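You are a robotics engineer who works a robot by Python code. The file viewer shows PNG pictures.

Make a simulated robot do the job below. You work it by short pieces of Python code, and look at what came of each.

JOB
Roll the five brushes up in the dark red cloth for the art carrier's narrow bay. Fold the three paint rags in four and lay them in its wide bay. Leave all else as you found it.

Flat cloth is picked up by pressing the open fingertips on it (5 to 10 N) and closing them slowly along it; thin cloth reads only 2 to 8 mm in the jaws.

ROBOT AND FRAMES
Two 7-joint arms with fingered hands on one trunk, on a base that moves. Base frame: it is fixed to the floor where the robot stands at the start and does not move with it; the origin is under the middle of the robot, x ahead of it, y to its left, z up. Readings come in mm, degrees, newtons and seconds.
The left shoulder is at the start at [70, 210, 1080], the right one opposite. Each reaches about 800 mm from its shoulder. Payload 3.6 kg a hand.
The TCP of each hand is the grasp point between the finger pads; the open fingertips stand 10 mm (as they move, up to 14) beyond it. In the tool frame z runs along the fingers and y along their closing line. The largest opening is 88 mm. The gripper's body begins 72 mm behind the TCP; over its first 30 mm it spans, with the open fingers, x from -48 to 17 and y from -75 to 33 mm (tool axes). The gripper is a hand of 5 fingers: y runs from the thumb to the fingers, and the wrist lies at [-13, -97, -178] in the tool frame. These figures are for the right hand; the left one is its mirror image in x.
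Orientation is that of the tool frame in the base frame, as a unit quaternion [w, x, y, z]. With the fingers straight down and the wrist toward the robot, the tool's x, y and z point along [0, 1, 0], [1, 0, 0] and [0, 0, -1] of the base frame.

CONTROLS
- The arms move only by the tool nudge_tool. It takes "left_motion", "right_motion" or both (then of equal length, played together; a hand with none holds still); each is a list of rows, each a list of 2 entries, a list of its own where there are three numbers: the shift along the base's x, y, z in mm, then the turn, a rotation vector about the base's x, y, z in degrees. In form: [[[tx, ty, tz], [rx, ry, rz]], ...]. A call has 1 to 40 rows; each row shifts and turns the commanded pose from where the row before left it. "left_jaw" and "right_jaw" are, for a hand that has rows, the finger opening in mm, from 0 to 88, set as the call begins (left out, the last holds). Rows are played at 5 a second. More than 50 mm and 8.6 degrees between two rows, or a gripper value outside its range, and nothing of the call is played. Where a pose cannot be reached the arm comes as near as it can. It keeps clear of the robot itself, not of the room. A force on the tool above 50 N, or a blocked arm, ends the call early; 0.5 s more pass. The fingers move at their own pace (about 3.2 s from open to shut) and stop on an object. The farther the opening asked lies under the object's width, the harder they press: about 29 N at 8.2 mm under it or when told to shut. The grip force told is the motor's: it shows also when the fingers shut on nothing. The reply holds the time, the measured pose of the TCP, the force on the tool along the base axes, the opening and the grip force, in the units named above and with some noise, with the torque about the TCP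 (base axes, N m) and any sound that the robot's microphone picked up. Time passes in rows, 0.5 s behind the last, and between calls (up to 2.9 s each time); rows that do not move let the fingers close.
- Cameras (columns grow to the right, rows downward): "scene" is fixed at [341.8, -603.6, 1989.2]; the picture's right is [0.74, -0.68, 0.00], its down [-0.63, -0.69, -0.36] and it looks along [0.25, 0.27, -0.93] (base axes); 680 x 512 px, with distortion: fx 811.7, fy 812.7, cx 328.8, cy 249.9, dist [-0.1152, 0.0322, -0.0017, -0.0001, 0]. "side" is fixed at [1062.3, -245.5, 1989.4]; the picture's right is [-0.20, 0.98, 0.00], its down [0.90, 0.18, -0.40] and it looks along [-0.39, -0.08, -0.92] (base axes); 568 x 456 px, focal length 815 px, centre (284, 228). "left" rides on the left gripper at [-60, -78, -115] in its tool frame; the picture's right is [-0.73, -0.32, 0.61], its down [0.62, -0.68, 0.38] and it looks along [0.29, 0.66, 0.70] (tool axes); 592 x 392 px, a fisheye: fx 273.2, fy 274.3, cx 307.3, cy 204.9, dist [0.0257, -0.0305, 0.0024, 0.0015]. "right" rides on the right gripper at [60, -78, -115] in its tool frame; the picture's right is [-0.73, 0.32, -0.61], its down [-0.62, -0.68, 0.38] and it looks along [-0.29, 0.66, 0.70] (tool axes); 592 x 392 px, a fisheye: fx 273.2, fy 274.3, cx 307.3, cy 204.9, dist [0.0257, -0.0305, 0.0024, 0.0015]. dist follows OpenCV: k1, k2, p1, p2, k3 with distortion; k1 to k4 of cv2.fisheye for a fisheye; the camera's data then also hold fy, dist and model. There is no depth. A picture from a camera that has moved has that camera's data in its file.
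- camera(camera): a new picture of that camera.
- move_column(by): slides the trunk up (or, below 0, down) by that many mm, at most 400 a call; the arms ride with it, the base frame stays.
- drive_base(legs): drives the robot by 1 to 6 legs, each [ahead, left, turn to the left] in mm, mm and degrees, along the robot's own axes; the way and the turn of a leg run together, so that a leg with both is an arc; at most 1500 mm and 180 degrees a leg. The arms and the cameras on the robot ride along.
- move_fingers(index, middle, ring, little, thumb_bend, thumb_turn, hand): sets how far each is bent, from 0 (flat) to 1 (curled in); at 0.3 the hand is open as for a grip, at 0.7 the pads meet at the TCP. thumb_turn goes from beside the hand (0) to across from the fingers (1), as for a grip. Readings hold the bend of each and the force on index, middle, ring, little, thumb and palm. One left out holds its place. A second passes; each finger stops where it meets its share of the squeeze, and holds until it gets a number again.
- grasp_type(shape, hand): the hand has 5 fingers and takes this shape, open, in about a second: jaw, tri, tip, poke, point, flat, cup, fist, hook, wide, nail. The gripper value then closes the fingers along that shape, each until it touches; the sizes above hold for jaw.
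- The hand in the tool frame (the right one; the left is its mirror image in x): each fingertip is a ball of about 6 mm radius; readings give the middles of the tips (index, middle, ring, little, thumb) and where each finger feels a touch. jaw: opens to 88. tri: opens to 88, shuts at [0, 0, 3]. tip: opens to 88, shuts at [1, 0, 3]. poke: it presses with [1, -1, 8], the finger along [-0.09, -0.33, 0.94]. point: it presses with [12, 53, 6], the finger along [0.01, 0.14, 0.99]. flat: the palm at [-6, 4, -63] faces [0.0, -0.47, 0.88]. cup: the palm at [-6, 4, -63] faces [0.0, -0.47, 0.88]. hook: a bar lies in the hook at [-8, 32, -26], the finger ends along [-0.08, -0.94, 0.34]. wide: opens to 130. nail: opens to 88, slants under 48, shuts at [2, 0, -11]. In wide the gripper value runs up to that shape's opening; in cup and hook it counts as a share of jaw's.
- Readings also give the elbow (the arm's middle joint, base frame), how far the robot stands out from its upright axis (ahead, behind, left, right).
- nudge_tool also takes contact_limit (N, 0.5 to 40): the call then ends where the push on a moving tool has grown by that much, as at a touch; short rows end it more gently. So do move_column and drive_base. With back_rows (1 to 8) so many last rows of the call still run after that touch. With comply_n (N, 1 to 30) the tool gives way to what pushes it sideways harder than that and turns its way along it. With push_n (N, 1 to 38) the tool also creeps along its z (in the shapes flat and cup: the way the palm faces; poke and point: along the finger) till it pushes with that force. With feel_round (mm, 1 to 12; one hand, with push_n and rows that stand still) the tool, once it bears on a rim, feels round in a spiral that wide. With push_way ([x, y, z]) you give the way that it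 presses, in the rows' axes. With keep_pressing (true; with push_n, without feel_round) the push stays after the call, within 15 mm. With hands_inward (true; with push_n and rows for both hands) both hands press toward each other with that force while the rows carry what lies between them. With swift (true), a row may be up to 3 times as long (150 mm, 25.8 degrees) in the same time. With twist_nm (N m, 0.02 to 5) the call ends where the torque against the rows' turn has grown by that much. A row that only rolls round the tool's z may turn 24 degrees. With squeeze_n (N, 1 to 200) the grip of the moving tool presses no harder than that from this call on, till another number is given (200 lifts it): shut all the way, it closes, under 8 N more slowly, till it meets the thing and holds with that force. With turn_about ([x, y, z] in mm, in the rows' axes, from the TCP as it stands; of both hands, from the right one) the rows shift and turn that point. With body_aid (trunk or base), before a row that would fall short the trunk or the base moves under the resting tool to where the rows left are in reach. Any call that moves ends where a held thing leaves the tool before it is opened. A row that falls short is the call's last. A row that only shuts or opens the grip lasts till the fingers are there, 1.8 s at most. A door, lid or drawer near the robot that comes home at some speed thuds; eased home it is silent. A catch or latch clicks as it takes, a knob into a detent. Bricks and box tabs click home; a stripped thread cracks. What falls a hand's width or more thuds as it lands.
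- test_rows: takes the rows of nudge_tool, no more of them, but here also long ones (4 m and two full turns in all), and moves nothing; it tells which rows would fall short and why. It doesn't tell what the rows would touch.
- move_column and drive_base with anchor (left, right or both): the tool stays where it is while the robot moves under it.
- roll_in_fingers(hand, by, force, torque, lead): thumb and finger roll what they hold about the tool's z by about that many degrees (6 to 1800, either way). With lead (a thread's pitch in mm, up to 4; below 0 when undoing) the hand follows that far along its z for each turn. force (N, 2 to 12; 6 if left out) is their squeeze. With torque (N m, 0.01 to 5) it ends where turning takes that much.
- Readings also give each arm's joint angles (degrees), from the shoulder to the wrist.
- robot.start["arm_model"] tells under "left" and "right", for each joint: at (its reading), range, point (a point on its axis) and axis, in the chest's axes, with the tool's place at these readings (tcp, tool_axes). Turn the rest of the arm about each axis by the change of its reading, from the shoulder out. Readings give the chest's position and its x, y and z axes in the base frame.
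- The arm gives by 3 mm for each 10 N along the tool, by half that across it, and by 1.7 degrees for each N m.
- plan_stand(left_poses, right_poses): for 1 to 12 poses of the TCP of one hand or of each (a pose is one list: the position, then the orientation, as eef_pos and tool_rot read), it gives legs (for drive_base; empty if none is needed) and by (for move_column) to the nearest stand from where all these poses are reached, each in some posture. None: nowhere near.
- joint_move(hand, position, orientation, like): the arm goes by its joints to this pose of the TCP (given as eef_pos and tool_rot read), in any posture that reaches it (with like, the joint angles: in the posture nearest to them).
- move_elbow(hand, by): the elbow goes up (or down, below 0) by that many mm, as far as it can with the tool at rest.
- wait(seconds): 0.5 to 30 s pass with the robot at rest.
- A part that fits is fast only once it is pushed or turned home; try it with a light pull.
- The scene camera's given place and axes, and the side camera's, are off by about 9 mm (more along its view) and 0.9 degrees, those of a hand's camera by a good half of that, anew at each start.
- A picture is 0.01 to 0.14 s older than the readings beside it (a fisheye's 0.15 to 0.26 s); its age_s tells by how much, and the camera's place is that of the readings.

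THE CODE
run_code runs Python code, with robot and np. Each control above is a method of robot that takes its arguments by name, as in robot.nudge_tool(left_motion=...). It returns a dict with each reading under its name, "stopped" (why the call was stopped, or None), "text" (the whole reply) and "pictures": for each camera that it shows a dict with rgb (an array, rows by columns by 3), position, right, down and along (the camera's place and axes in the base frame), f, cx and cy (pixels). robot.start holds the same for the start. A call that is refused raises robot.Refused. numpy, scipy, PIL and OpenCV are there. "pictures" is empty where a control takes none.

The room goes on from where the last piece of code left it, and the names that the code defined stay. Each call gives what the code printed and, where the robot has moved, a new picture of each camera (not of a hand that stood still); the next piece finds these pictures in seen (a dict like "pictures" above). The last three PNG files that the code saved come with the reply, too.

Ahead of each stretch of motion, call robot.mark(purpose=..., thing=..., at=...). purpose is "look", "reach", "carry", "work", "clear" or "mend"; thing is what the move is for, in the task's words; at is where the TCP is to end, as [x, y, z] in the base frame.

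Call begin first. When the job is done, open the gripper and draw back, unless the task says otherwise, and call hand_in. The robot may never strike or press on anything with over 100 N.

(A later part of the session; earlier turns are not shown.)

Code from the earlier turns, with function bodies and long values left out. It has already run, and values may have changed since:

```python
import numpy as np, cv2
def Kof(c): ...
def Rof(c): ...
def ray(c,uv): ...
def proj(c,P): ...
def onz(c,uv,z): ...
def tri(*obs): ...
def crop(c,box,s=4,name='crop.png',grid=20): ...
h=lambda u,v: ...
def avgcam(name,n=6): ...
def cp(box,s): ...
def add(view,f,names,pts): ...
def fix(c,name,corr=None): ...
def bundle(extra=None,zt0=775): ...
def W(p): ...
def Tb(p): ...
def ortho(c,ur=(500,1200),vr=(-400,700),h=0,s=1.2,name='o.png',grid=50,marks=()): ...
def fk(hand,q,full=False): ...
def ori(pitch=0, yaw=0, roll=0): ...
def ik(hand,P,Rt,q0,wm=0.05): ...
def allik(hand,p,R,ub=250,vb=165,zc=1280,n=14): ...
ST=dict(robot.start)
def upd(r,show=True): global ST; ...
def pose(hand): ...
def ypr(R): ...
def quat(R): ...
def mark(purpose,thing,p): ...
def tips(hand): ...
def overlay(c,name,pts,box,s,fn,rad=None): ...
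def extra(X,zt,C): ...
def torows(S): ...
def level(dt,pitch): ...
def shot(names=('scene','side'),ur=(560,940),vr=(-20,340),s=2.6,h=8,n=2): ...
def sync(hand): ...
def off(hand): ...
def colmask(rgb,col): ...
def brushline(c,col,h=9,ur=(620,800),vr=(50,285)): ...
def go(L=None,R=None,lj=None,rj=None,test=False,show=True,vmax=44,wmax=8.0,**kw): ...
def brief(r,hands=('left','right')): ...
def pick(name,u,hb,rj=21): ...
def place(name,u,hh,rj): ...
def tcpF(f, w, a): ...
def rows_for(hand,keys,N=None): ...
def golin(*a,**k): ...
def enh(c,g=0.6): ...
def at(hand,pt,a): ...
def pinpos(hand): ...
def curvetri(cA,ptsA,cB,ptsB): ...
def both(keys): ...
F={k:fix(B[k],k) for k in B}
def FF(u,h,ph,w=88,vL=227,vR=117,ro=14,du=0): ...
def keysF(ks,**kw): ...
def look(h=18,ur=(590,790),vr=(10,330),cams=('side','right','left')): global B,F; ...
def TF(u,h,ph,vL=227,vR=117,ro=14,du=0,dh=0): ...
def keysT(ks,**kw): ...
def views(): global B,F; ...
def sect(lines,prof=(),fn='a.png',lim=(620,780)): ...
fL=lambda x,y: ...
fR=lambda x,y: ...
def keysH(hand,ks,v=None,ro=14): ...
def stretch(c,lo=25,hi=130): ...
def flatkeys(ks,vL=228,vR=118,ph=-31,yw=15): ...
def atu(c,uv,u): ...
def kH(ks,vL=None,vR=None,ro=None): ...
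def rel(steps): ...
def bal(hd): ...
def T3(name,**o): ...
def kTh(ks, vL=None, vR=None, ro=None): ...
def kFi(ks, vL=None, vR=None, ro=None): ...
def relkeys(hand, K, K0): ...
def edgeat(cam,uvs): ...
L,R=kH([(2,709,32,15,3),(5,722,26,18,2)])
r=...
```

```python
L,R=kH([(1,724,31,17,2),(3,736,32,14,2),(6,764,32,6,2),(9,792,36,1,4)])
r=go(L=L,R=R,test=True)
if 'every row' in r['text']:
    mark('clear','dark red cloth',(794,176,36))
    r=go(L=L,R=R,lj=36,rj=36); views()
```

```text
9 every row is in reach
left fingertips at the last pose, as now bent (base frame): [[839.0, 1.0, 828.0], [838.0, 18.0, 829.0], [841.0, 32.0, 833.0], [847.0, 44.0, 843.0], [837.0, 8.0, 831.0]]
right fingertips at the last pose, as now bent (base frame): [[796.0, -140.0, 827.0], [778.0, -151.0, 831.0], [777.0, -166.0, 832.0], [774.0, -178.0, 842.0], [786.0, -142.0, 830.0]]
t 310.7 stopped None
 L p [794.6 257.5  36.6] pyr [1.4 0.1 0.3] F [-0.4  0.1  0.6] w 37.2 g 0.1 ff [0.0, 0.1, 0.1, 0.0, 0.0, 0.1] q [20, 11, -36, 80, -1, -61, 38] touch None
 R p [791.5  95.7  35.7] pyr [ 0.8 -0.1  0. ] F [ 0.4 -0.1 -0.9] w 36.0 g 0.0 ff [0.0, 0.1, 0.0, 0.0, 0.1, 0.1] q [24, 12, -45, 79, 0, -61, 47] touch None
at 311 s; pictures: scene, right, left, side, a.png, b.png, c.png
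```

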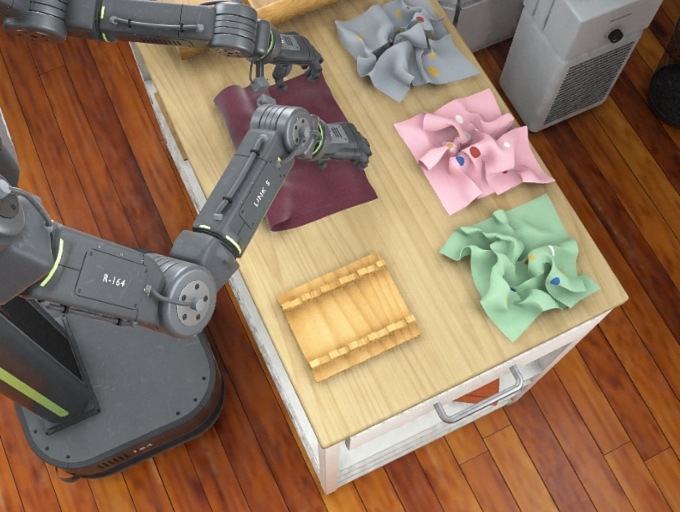

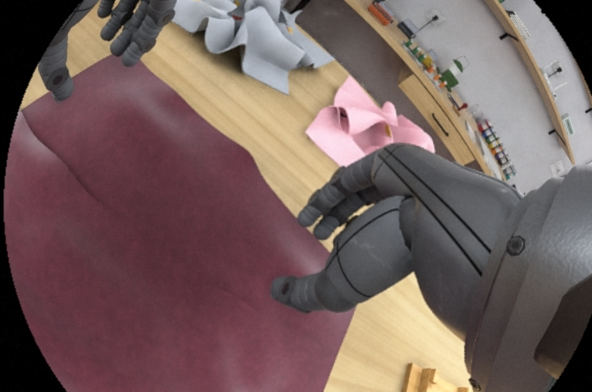

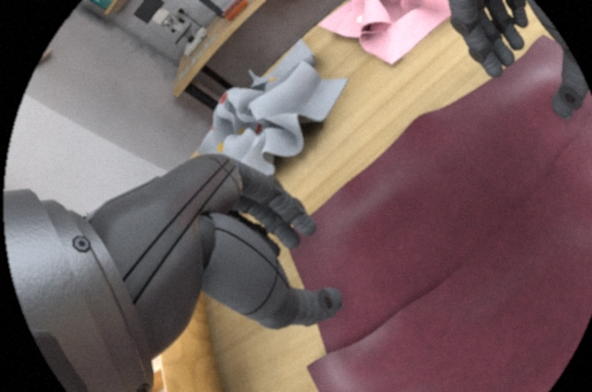

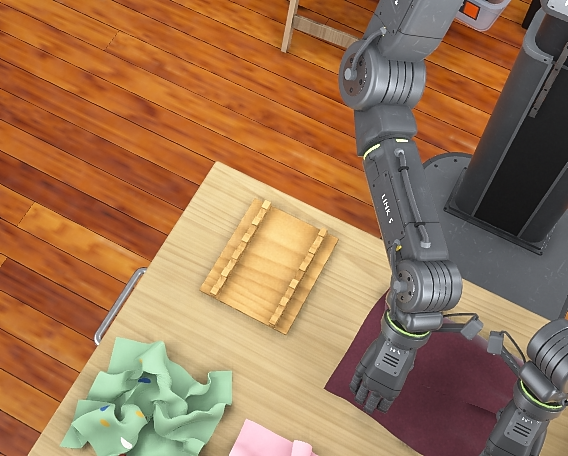

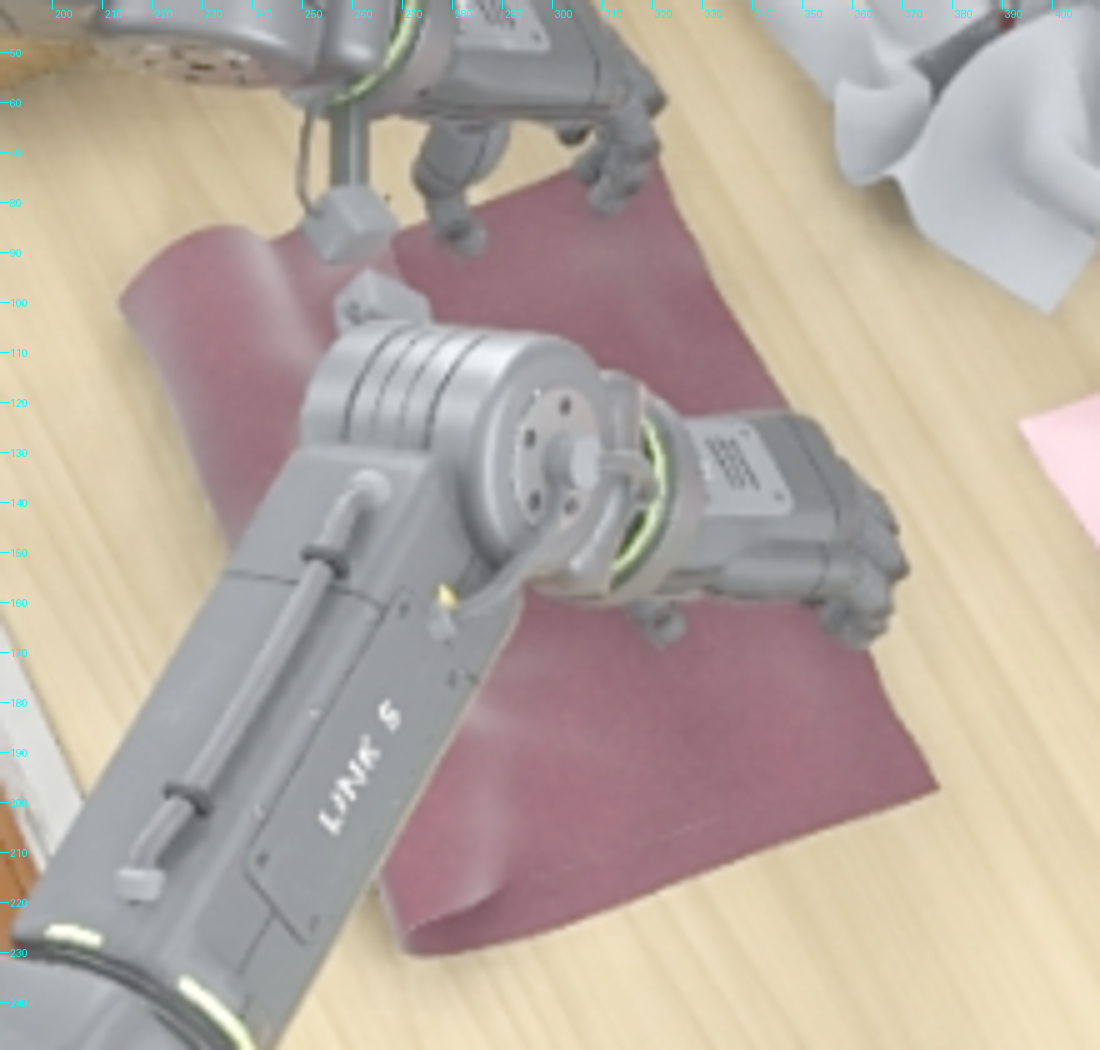

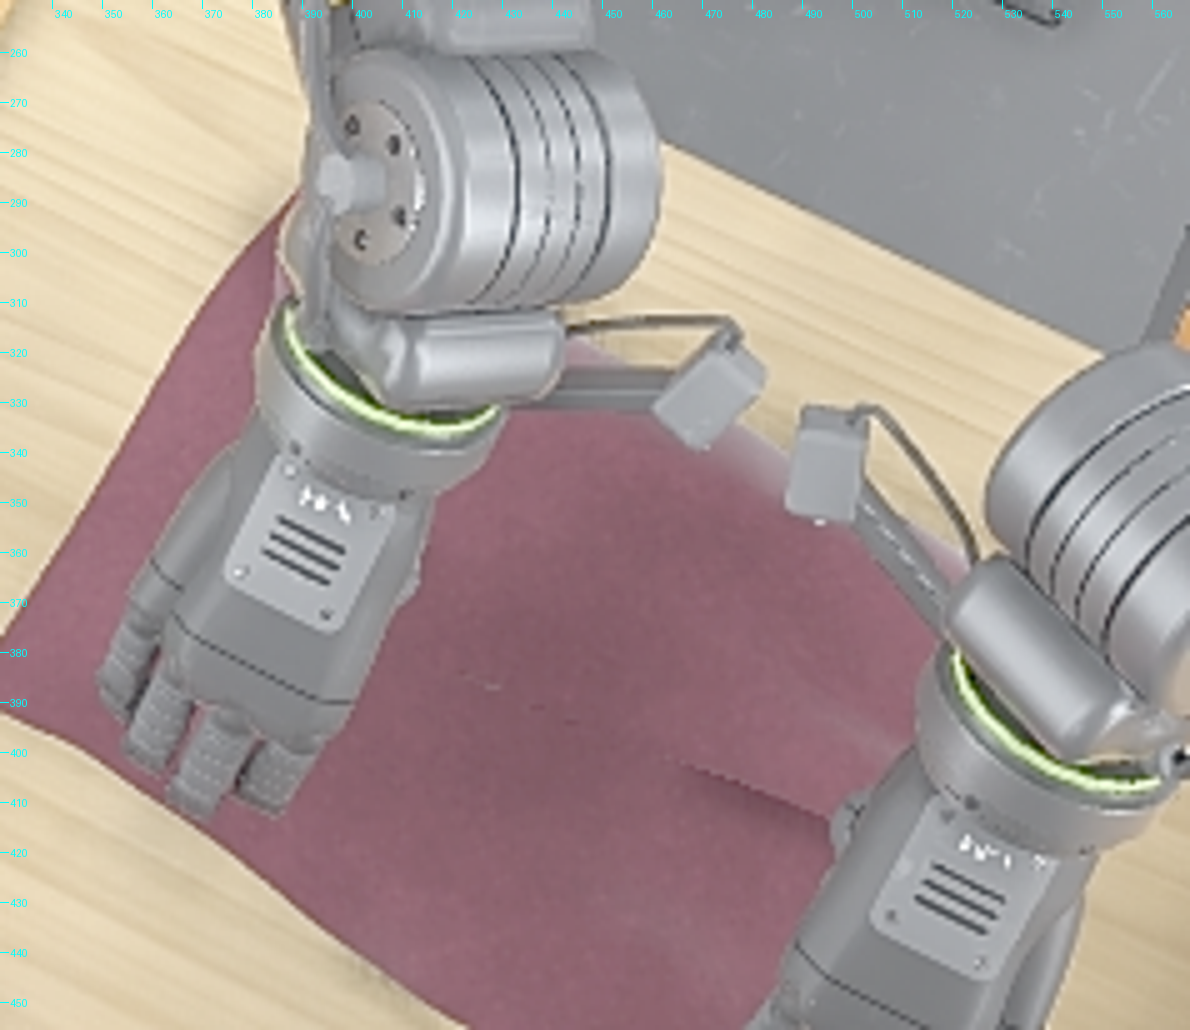

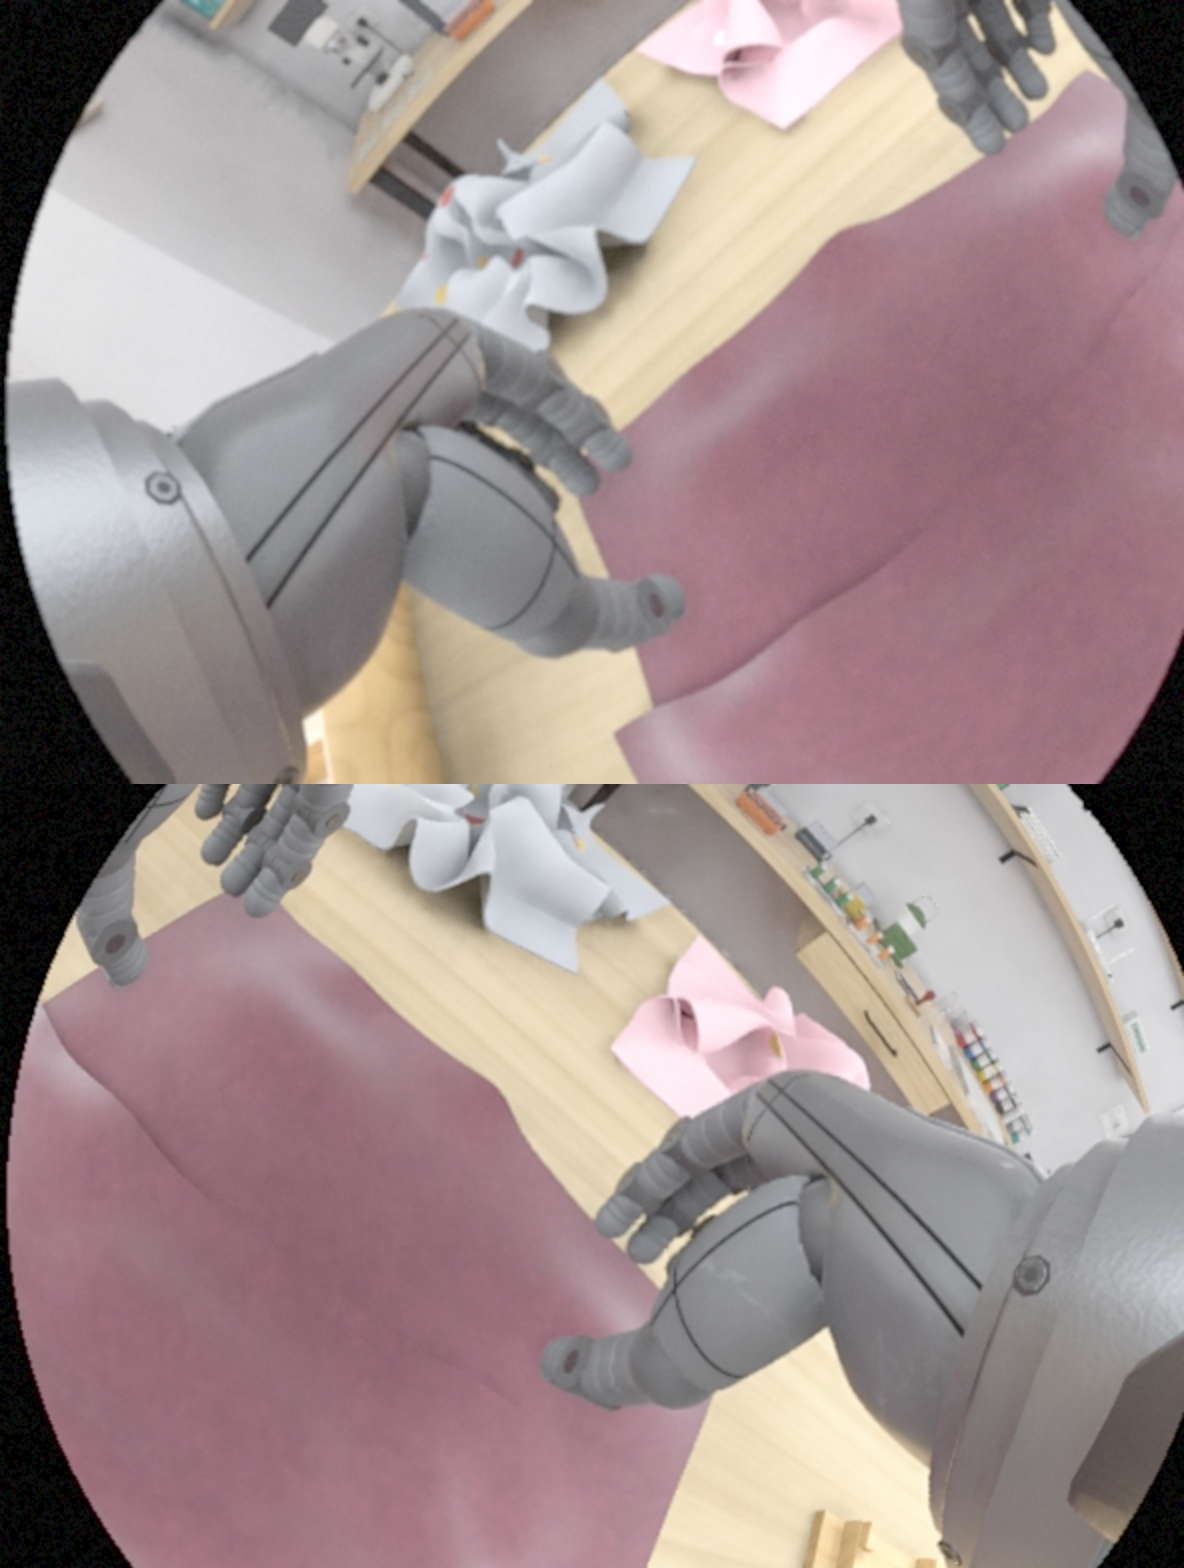

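```python
B={k:avgcam(k,8) for k in ('left','right','scene','side')}; F={k:fix(B[k],k) for k in B}; Fx=F
def stretch(c,lo=25,hi=130):
    c=dict(c); g=c['rgb'].astype(float).mean(2); g=np.clip((g-lo)/(hi-lo),0,1)**.8*255; c['rgb']=np.dstack([g]*3).astype(np.uint8); return c
ortho(stretch(F['side'],35,100),(630,880),(0,330),6,3,'a.png',25)
ortho(stretch(F['left'],35,110),(630,880),(0,330),6,3,'b.png',25)
ortho(stretch(F['right'],35,110),(630,880),(0,330),6,3,'c.png',25)
T3('flap L corner',left=(308,367),scene=(268,87))
```

```text
flap L corner [709.5 157.2 208.5] [1.0, 1.0]
at 311 s; pictures: a.png, b.png, c.png
```

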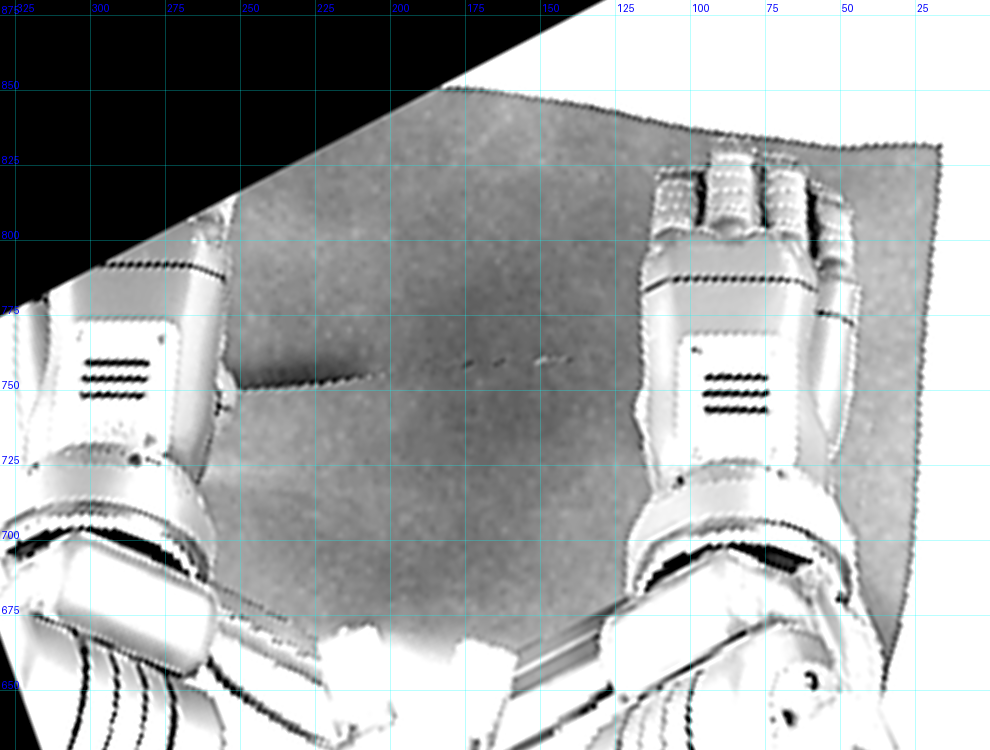

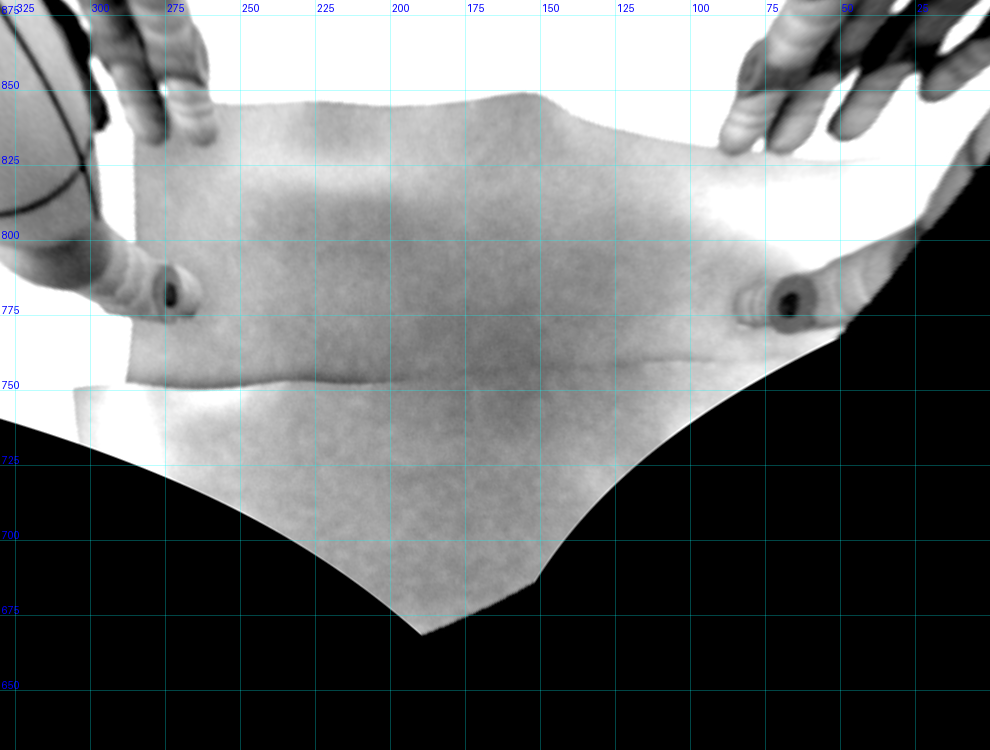

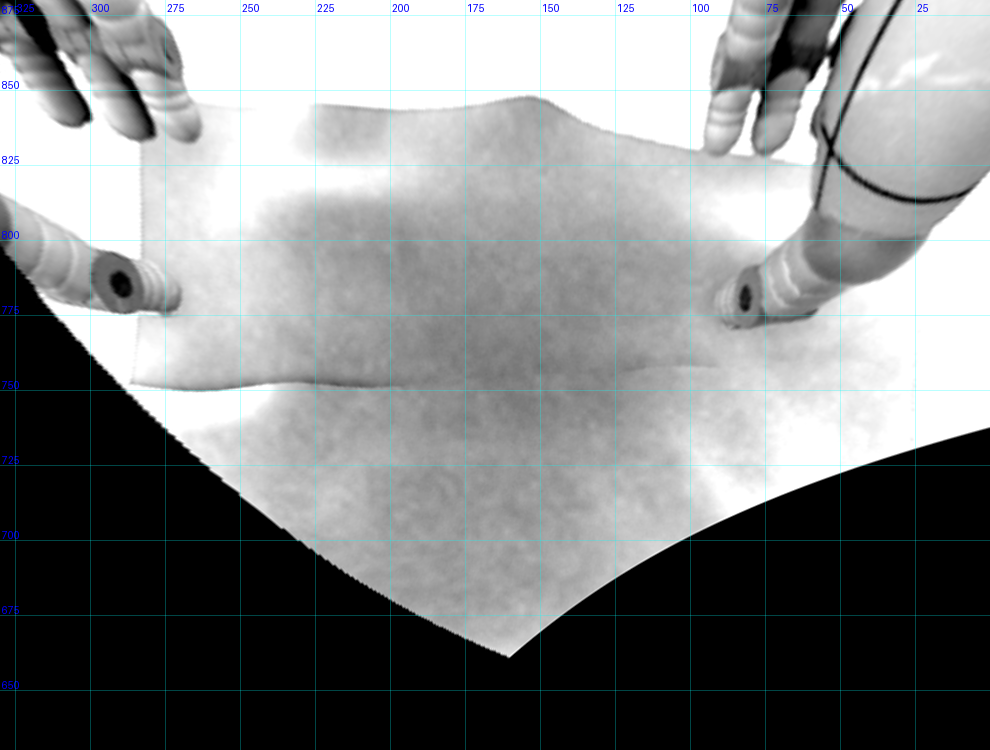

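```python
VL,VR,RO=238,114,11
L,R=kH([(4,768,27,0.8,-7),(6,763,19,0.8,-6),(7,763,16,0.8,-6)])
L[0]=(L[0][0],(761,243,27),(0.8,0,-8)); R[0]=(R[0][0],(768,109,27),(0.8,0,8))
r=go(L=L,R=R,test=True)
if 'every row' in r['text']:
    mark('reach','dark red cloth',(760,176,15))
    r=go(L=L,R=R,lj=14,rj=14)
    print(tips('left').round(1),tips('right').round(1),bal('left'),bal('right')); views()
```

```text
7 every row is in reach
left fingertips at the last pose, as now bent (base frame): [[813.0, -10.0, 810.0], [818.0, 3.0, 808.0], [822.0, 17.0, 808.0], [828.0, 30.0, 815.0], [768.0, 9.0, 811.0]]
right fingertips at the last pose, as now bent (base frame): [[787.0, -119.0, 810.0], [783.0, -132.0, 807.0], [779.0, -147.0, 807.0], [776.0, -160.0, 815.0], [739.0, -109.0, 809.0]]
t 312.4 stopped None
 L p [755.8 237.3  17. ] pyr [  1.2  -0.1 -10.9] F [ 0.2 -0.6  1.3] w 14.4 g 0.0 ff [0.0, 0.0, 0.0, 0.0, 0.0, 0.1] q [12, 13, -34, 85, 5, -53, 40] touch None
 R p [763. 115.  16.] pyr [ 0.4  0.  11. ] F [0.2 0.8 1.1] w 14.4 g 0.0 ff [0.0, 0.1, 0.0, 0.0, 0.0, 0.1] q [18, 14, -43, 81, 3, -52, 49] touch None
[[768.6 231.8  14.6]
 [768.9 245.1  10.4]
 [769.7 259.9  13.1]
 [771.2 274.9  20.4]
 [742.9 236.4  14.7]] [[776.9 120.5  13.6]
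 [776.2 106.3  11.4]
 [776.9  92.   10.5]
 [778.5  78.   18.3]
 [749.4 115.5  14.7]] (array([ 0.2, -0.6,  1.3]), array([0.1, 0.1, 0.1]), np.float64(-47.2)) (array([0.2, 0.8, 1.1]), array([-0.1,  0. ,  0. ]), np.float64(-1.1))
at 312 s; pictures: scene, right, left, side, a.png, b.png, c.png
```

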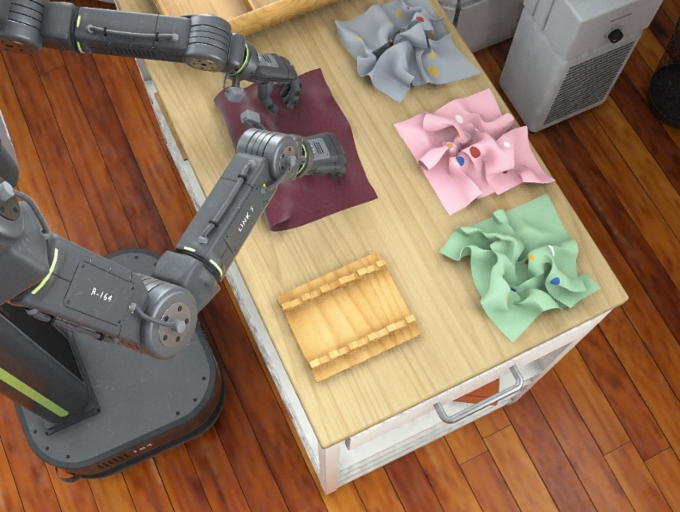

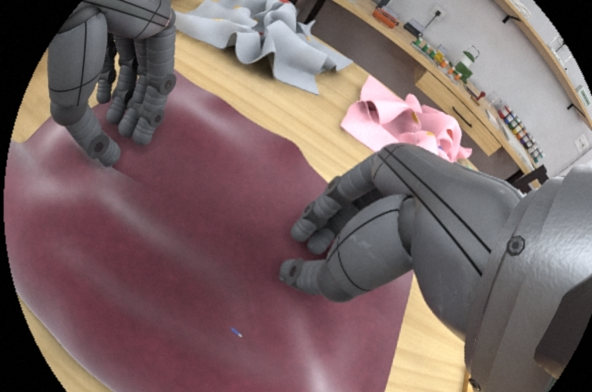

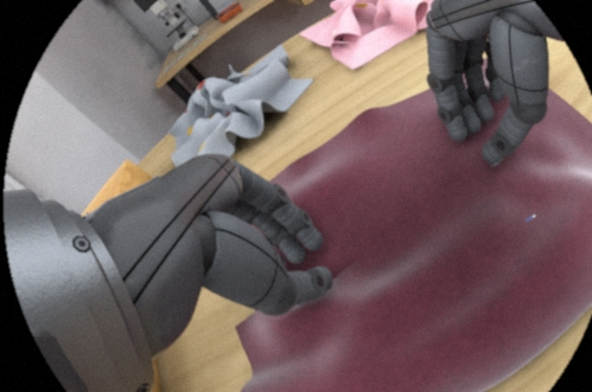

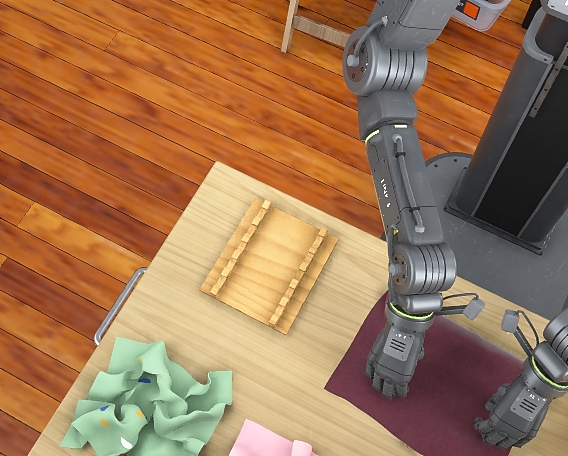

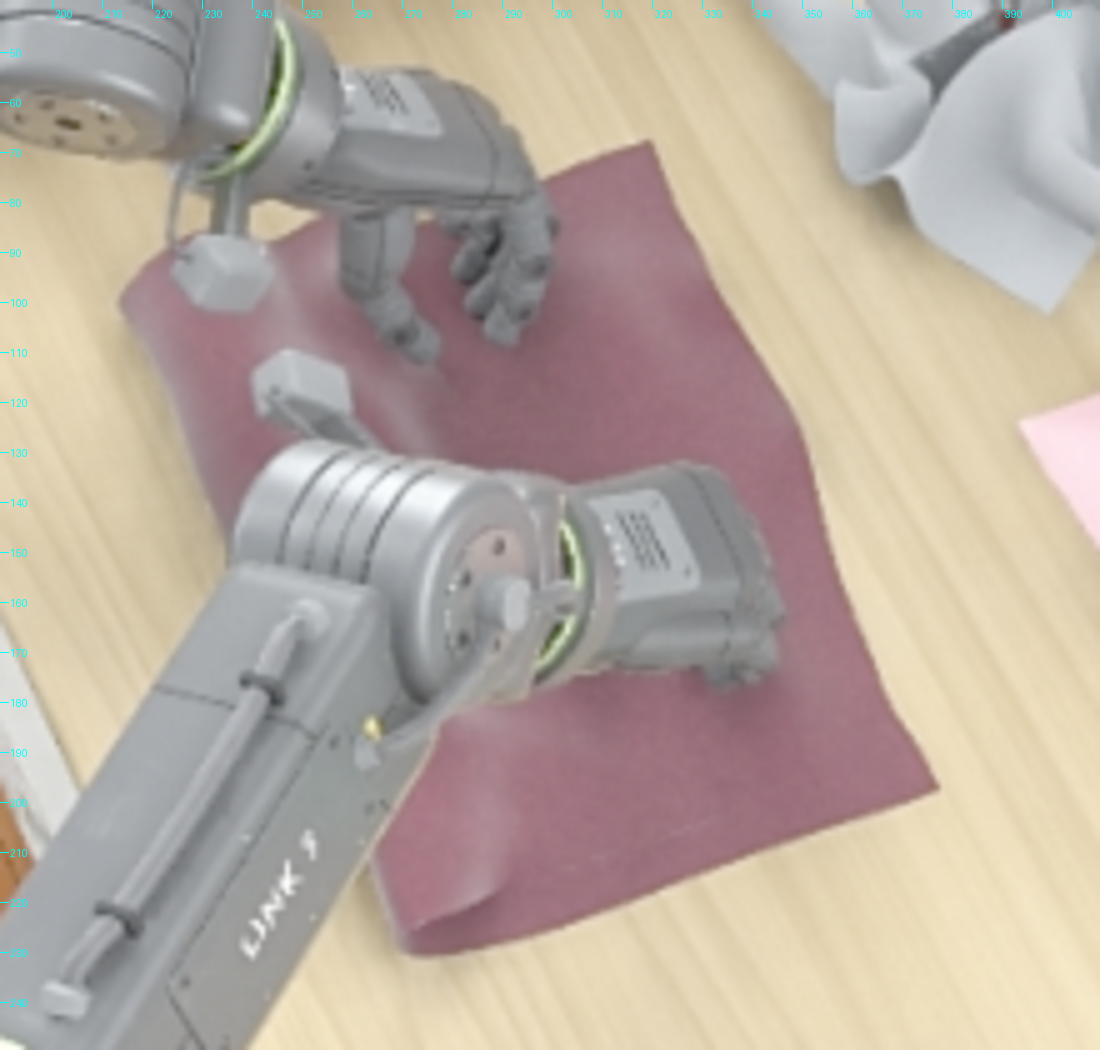

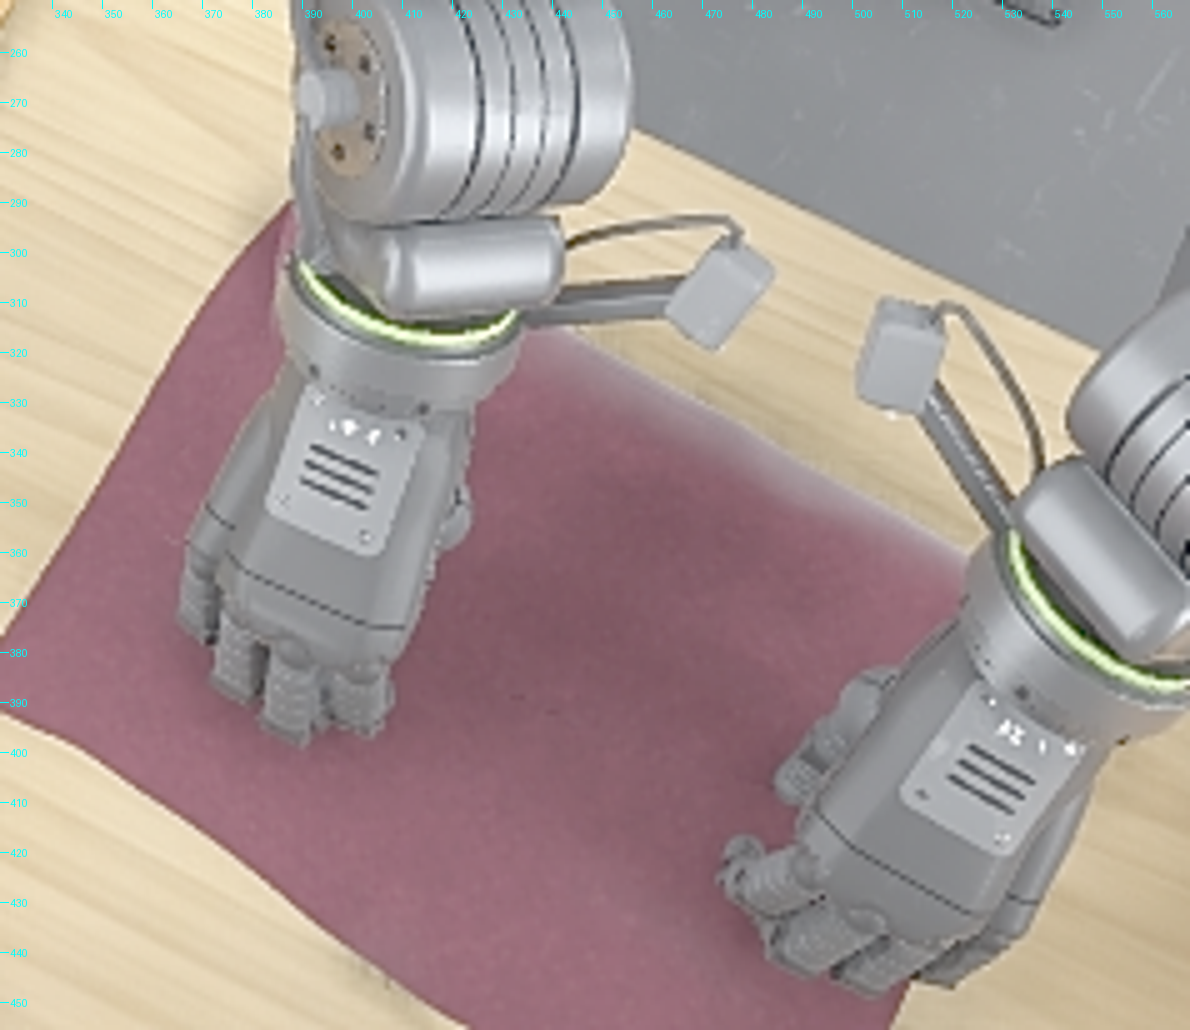

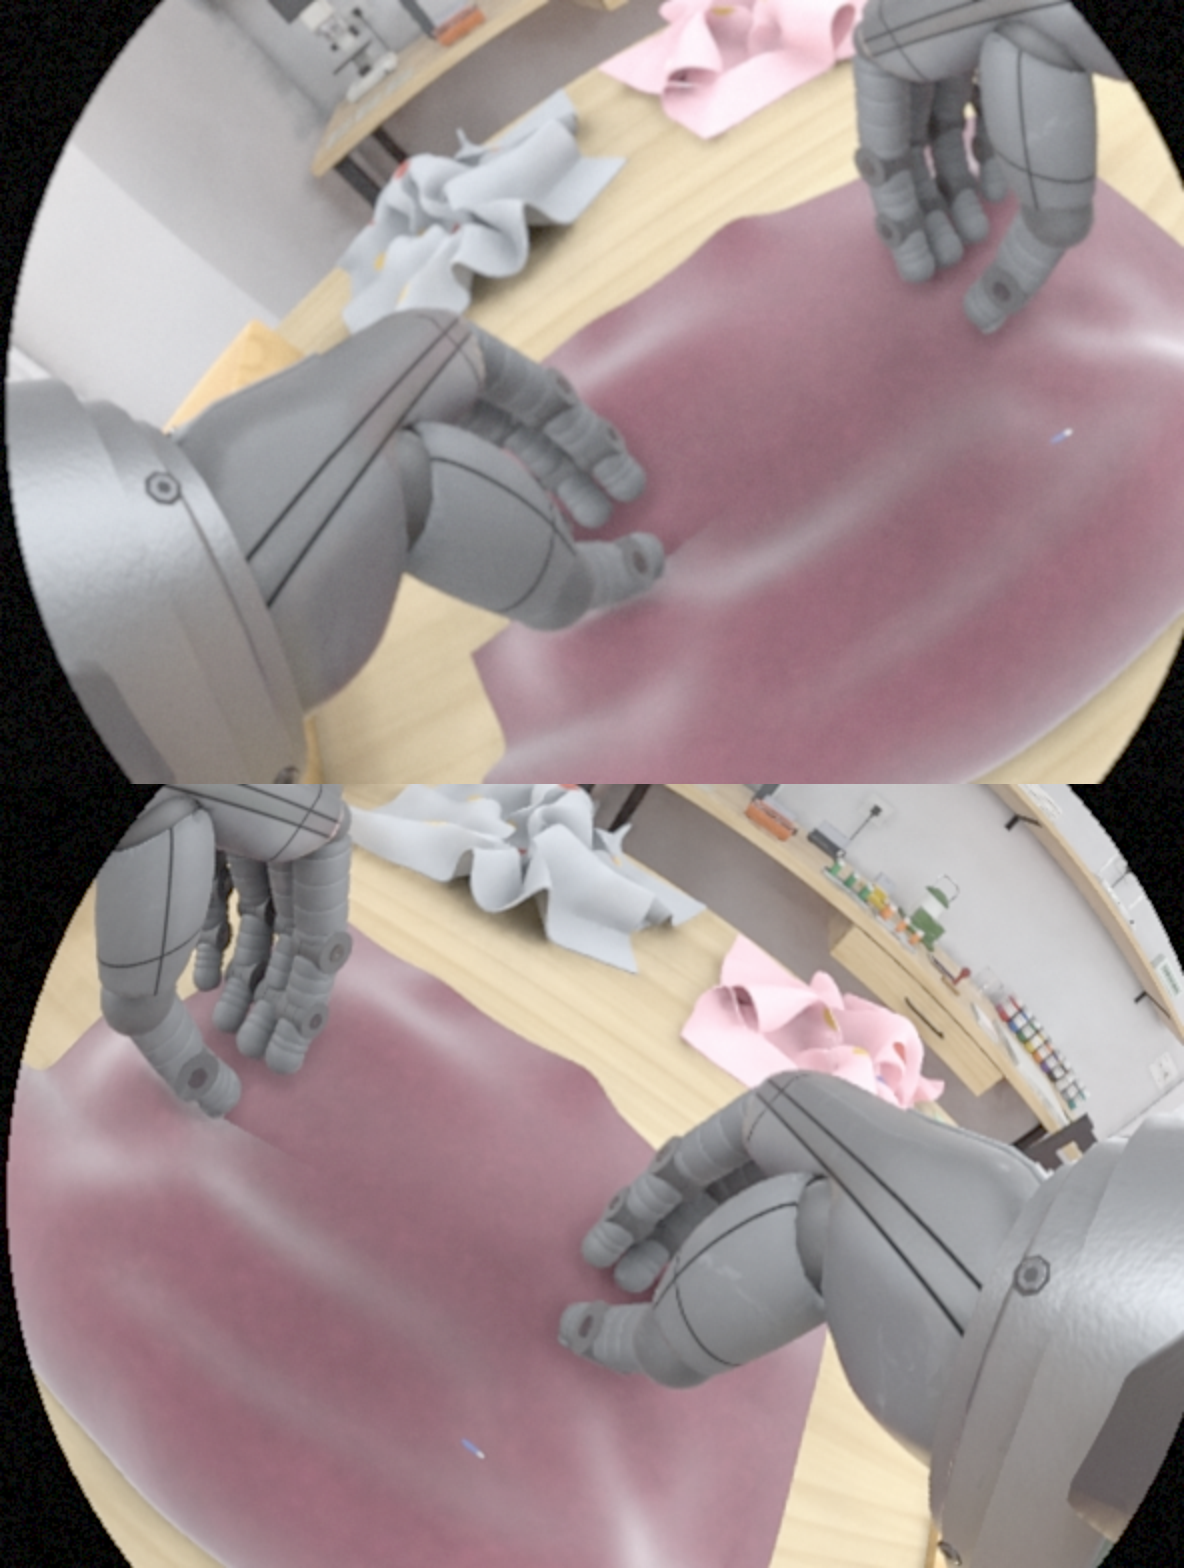

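```python
Fx=F; T3('blue ferrule top',left=(532,217),right=(238,334))
print(np.array(ST['left_fingertips']).round(1),np.array(ST['right_fingertips']).round(1))
mark('work','dark red cloth',(748,176,14))
r=robot.nudge_tool(left_motion=rel([(0,0,-.5,-2.5),(0,0,-.5,-2),(0,0,0)]),right_motion=rel([(0,0,-.5,-2),(0,0,-.5,-2),(0,0,0)]),push_n=6,push_way=[0,0,-1]); upd(r)
print(tips('left').round(1),tips('right').round(1),bal('left'),bal('right'))
```

```text
blue ferrule top [704.9 125.7  12.5] [0.6, 0.6]
[[ -5.   12.8   3.1]
 [  8.9  13.2   4.7]
 [ 22.9  13.9  -0.7]
 [ 36.2  15.2 -10.8]
 [ -0.4 -12.9   2.7]] [[  5.   13.9   3.3]
 [ -9.4  13.2   2.8]
 [-23.6  13.9   0.9]
 [-35.9  15.4  -9.4]
 [  0.2 -13.6   1.5]]
t 313.7 stopped None
 L p [755.  237.3  16.2] pyr [ -3.2  -0.1 -10.9] F [-0.4  0.8  6.1] w 13.0 g 0.1 ff [0.1, 0.0, 0.0, 0.0, 0.0, 0.0] q [10, 13, -34, 86, 0, -48, 42] touch None
 R p [762.5 115.3  15.6] pyr [-3.4 -0.2 10.9] F [-0.6 -0.5  7.1] w 13.2 g 0.0 ff [0.0, 0.1, 0.0, 0.0, 0.1, 0.0] q [16, 14, -43, 82, -2, -48, 51] touch None
[[767.9 231.8  14.8]
 [767.9 246.1  12.9]
 [769.1 259.9  13.3]
 [770.  274.9  20.8]
 [741.9 236.7  12.6]] [[776.5 120.8  14.1]
 [775.  106.4  11.3]
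 [776.5  92.6  11.8]
 [777.6  78.2  19. ]
 [749.  115.8  13.4]] (array([-0.4,  0.8,  6.1]), array([0.1, 0.1, 0. ]), np.float64(-20.0)) (array([-0.6, -0.5,  7.1]), array([-0. ,  0.1,  0. ]), np.float64(-9.8))
at 314 s; pictures: scene, right, left, side
```

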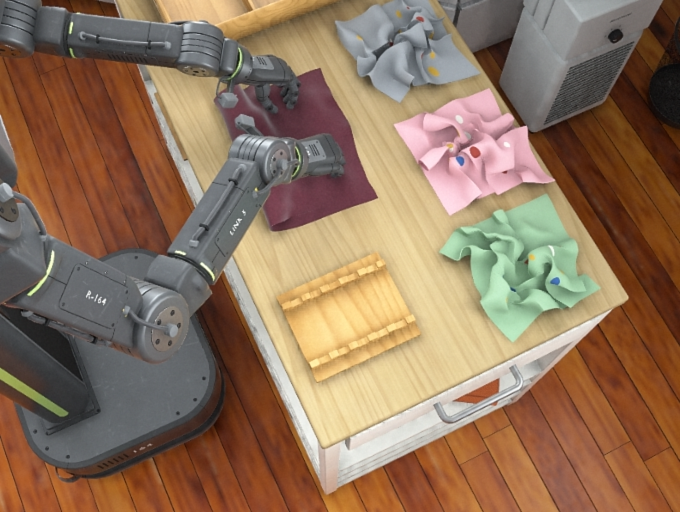

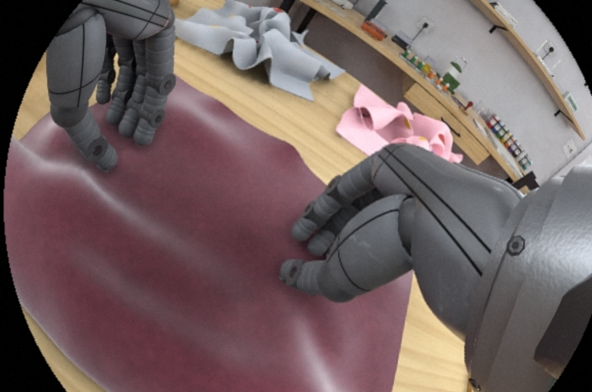

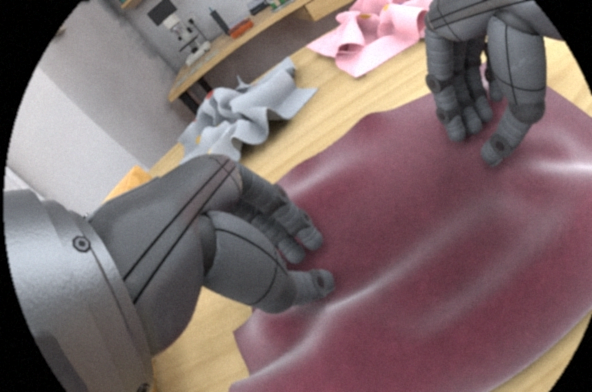

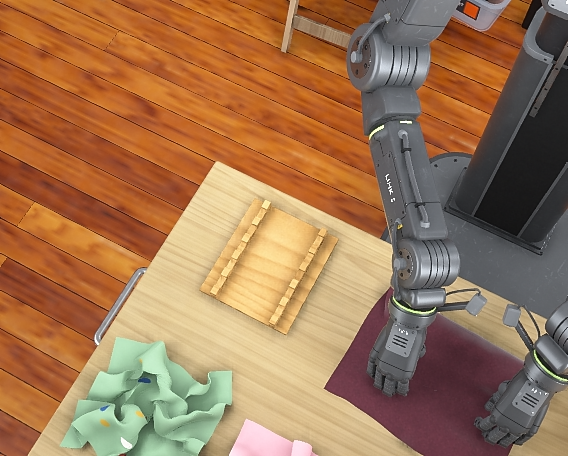

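```python
mark('work','dark red cloth',(740,176,15))
Lr=rel([(-2.5,0,0,1.5),(-2.7,0,0,1.2),(-2.7,0,0),(-2.7,0,0),(-2.7,0,0),(-2.2,0,0),(0,0,0),(0,0,0),(0,0,0)])
Rr=rel([(-2.5,0,0,1.4),(-2.7,0,0,1.0)]+[(-2.7,0,0)]*6+[(-1.8,0,0)])
r=robot.nudge_tool(left_motion=Lr,right_motion=Rr,left_jaw=44,right_jaw=60,push_n=7,push_way=[0,0,-1]); upd(r)
print(tips('left').round(1),tips('right').round(1),bal('left'),bal('right')); views()
```

```text
t 316.1 stopped None
 L p [739.6 237.5  15.4] pyr [ -0.9  -0.2 -10.8] F [-1.7 -0.1  7.1] w 44.9 g 0.1 ff [0.0, 1.1, 0.1, 0.0, 0.0, 0.0] q [9, 14, -34, 88, 1, -51, 42] touch [None, [12.8, 26.3, 9.6], None, None, None]
 R p [740.5 115.2  15.1] pyr [-1.6 -0.1 10.9] F [2.2 1.  8.3] w 20.9 g 1.3 ff [0.1, 0.1, 0.2, 0.0, 0.1, 0.1] q [13, 15, -43, 86, -1, -51, 51] touch None
[[767.8 231.9  14.4]
 [766.7 245.4  11.1]
 [769.1 260.5  11.5]
 [769.4 274.7  18.8]
 [709.7 237.7  13. ]] [[754.8 120.4  13. ]
 [757.7 106.8  10.4]
 [751.4  92.8  11.5]
 [752.4  79.2  19.1]
 [724.4 115.8  11.9]] (array([-1.7, -0.1,  7.1]), array([ 0.1, -0.1,  0.1]), np.float64(17.2)) (array([2.2, 1. , 8.3]), array([-0.2, -0.1,  0. ]), np.float64(14.9))
at 316 s; pictures: scene, right, left, side, a.png, b.png, c.png
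```

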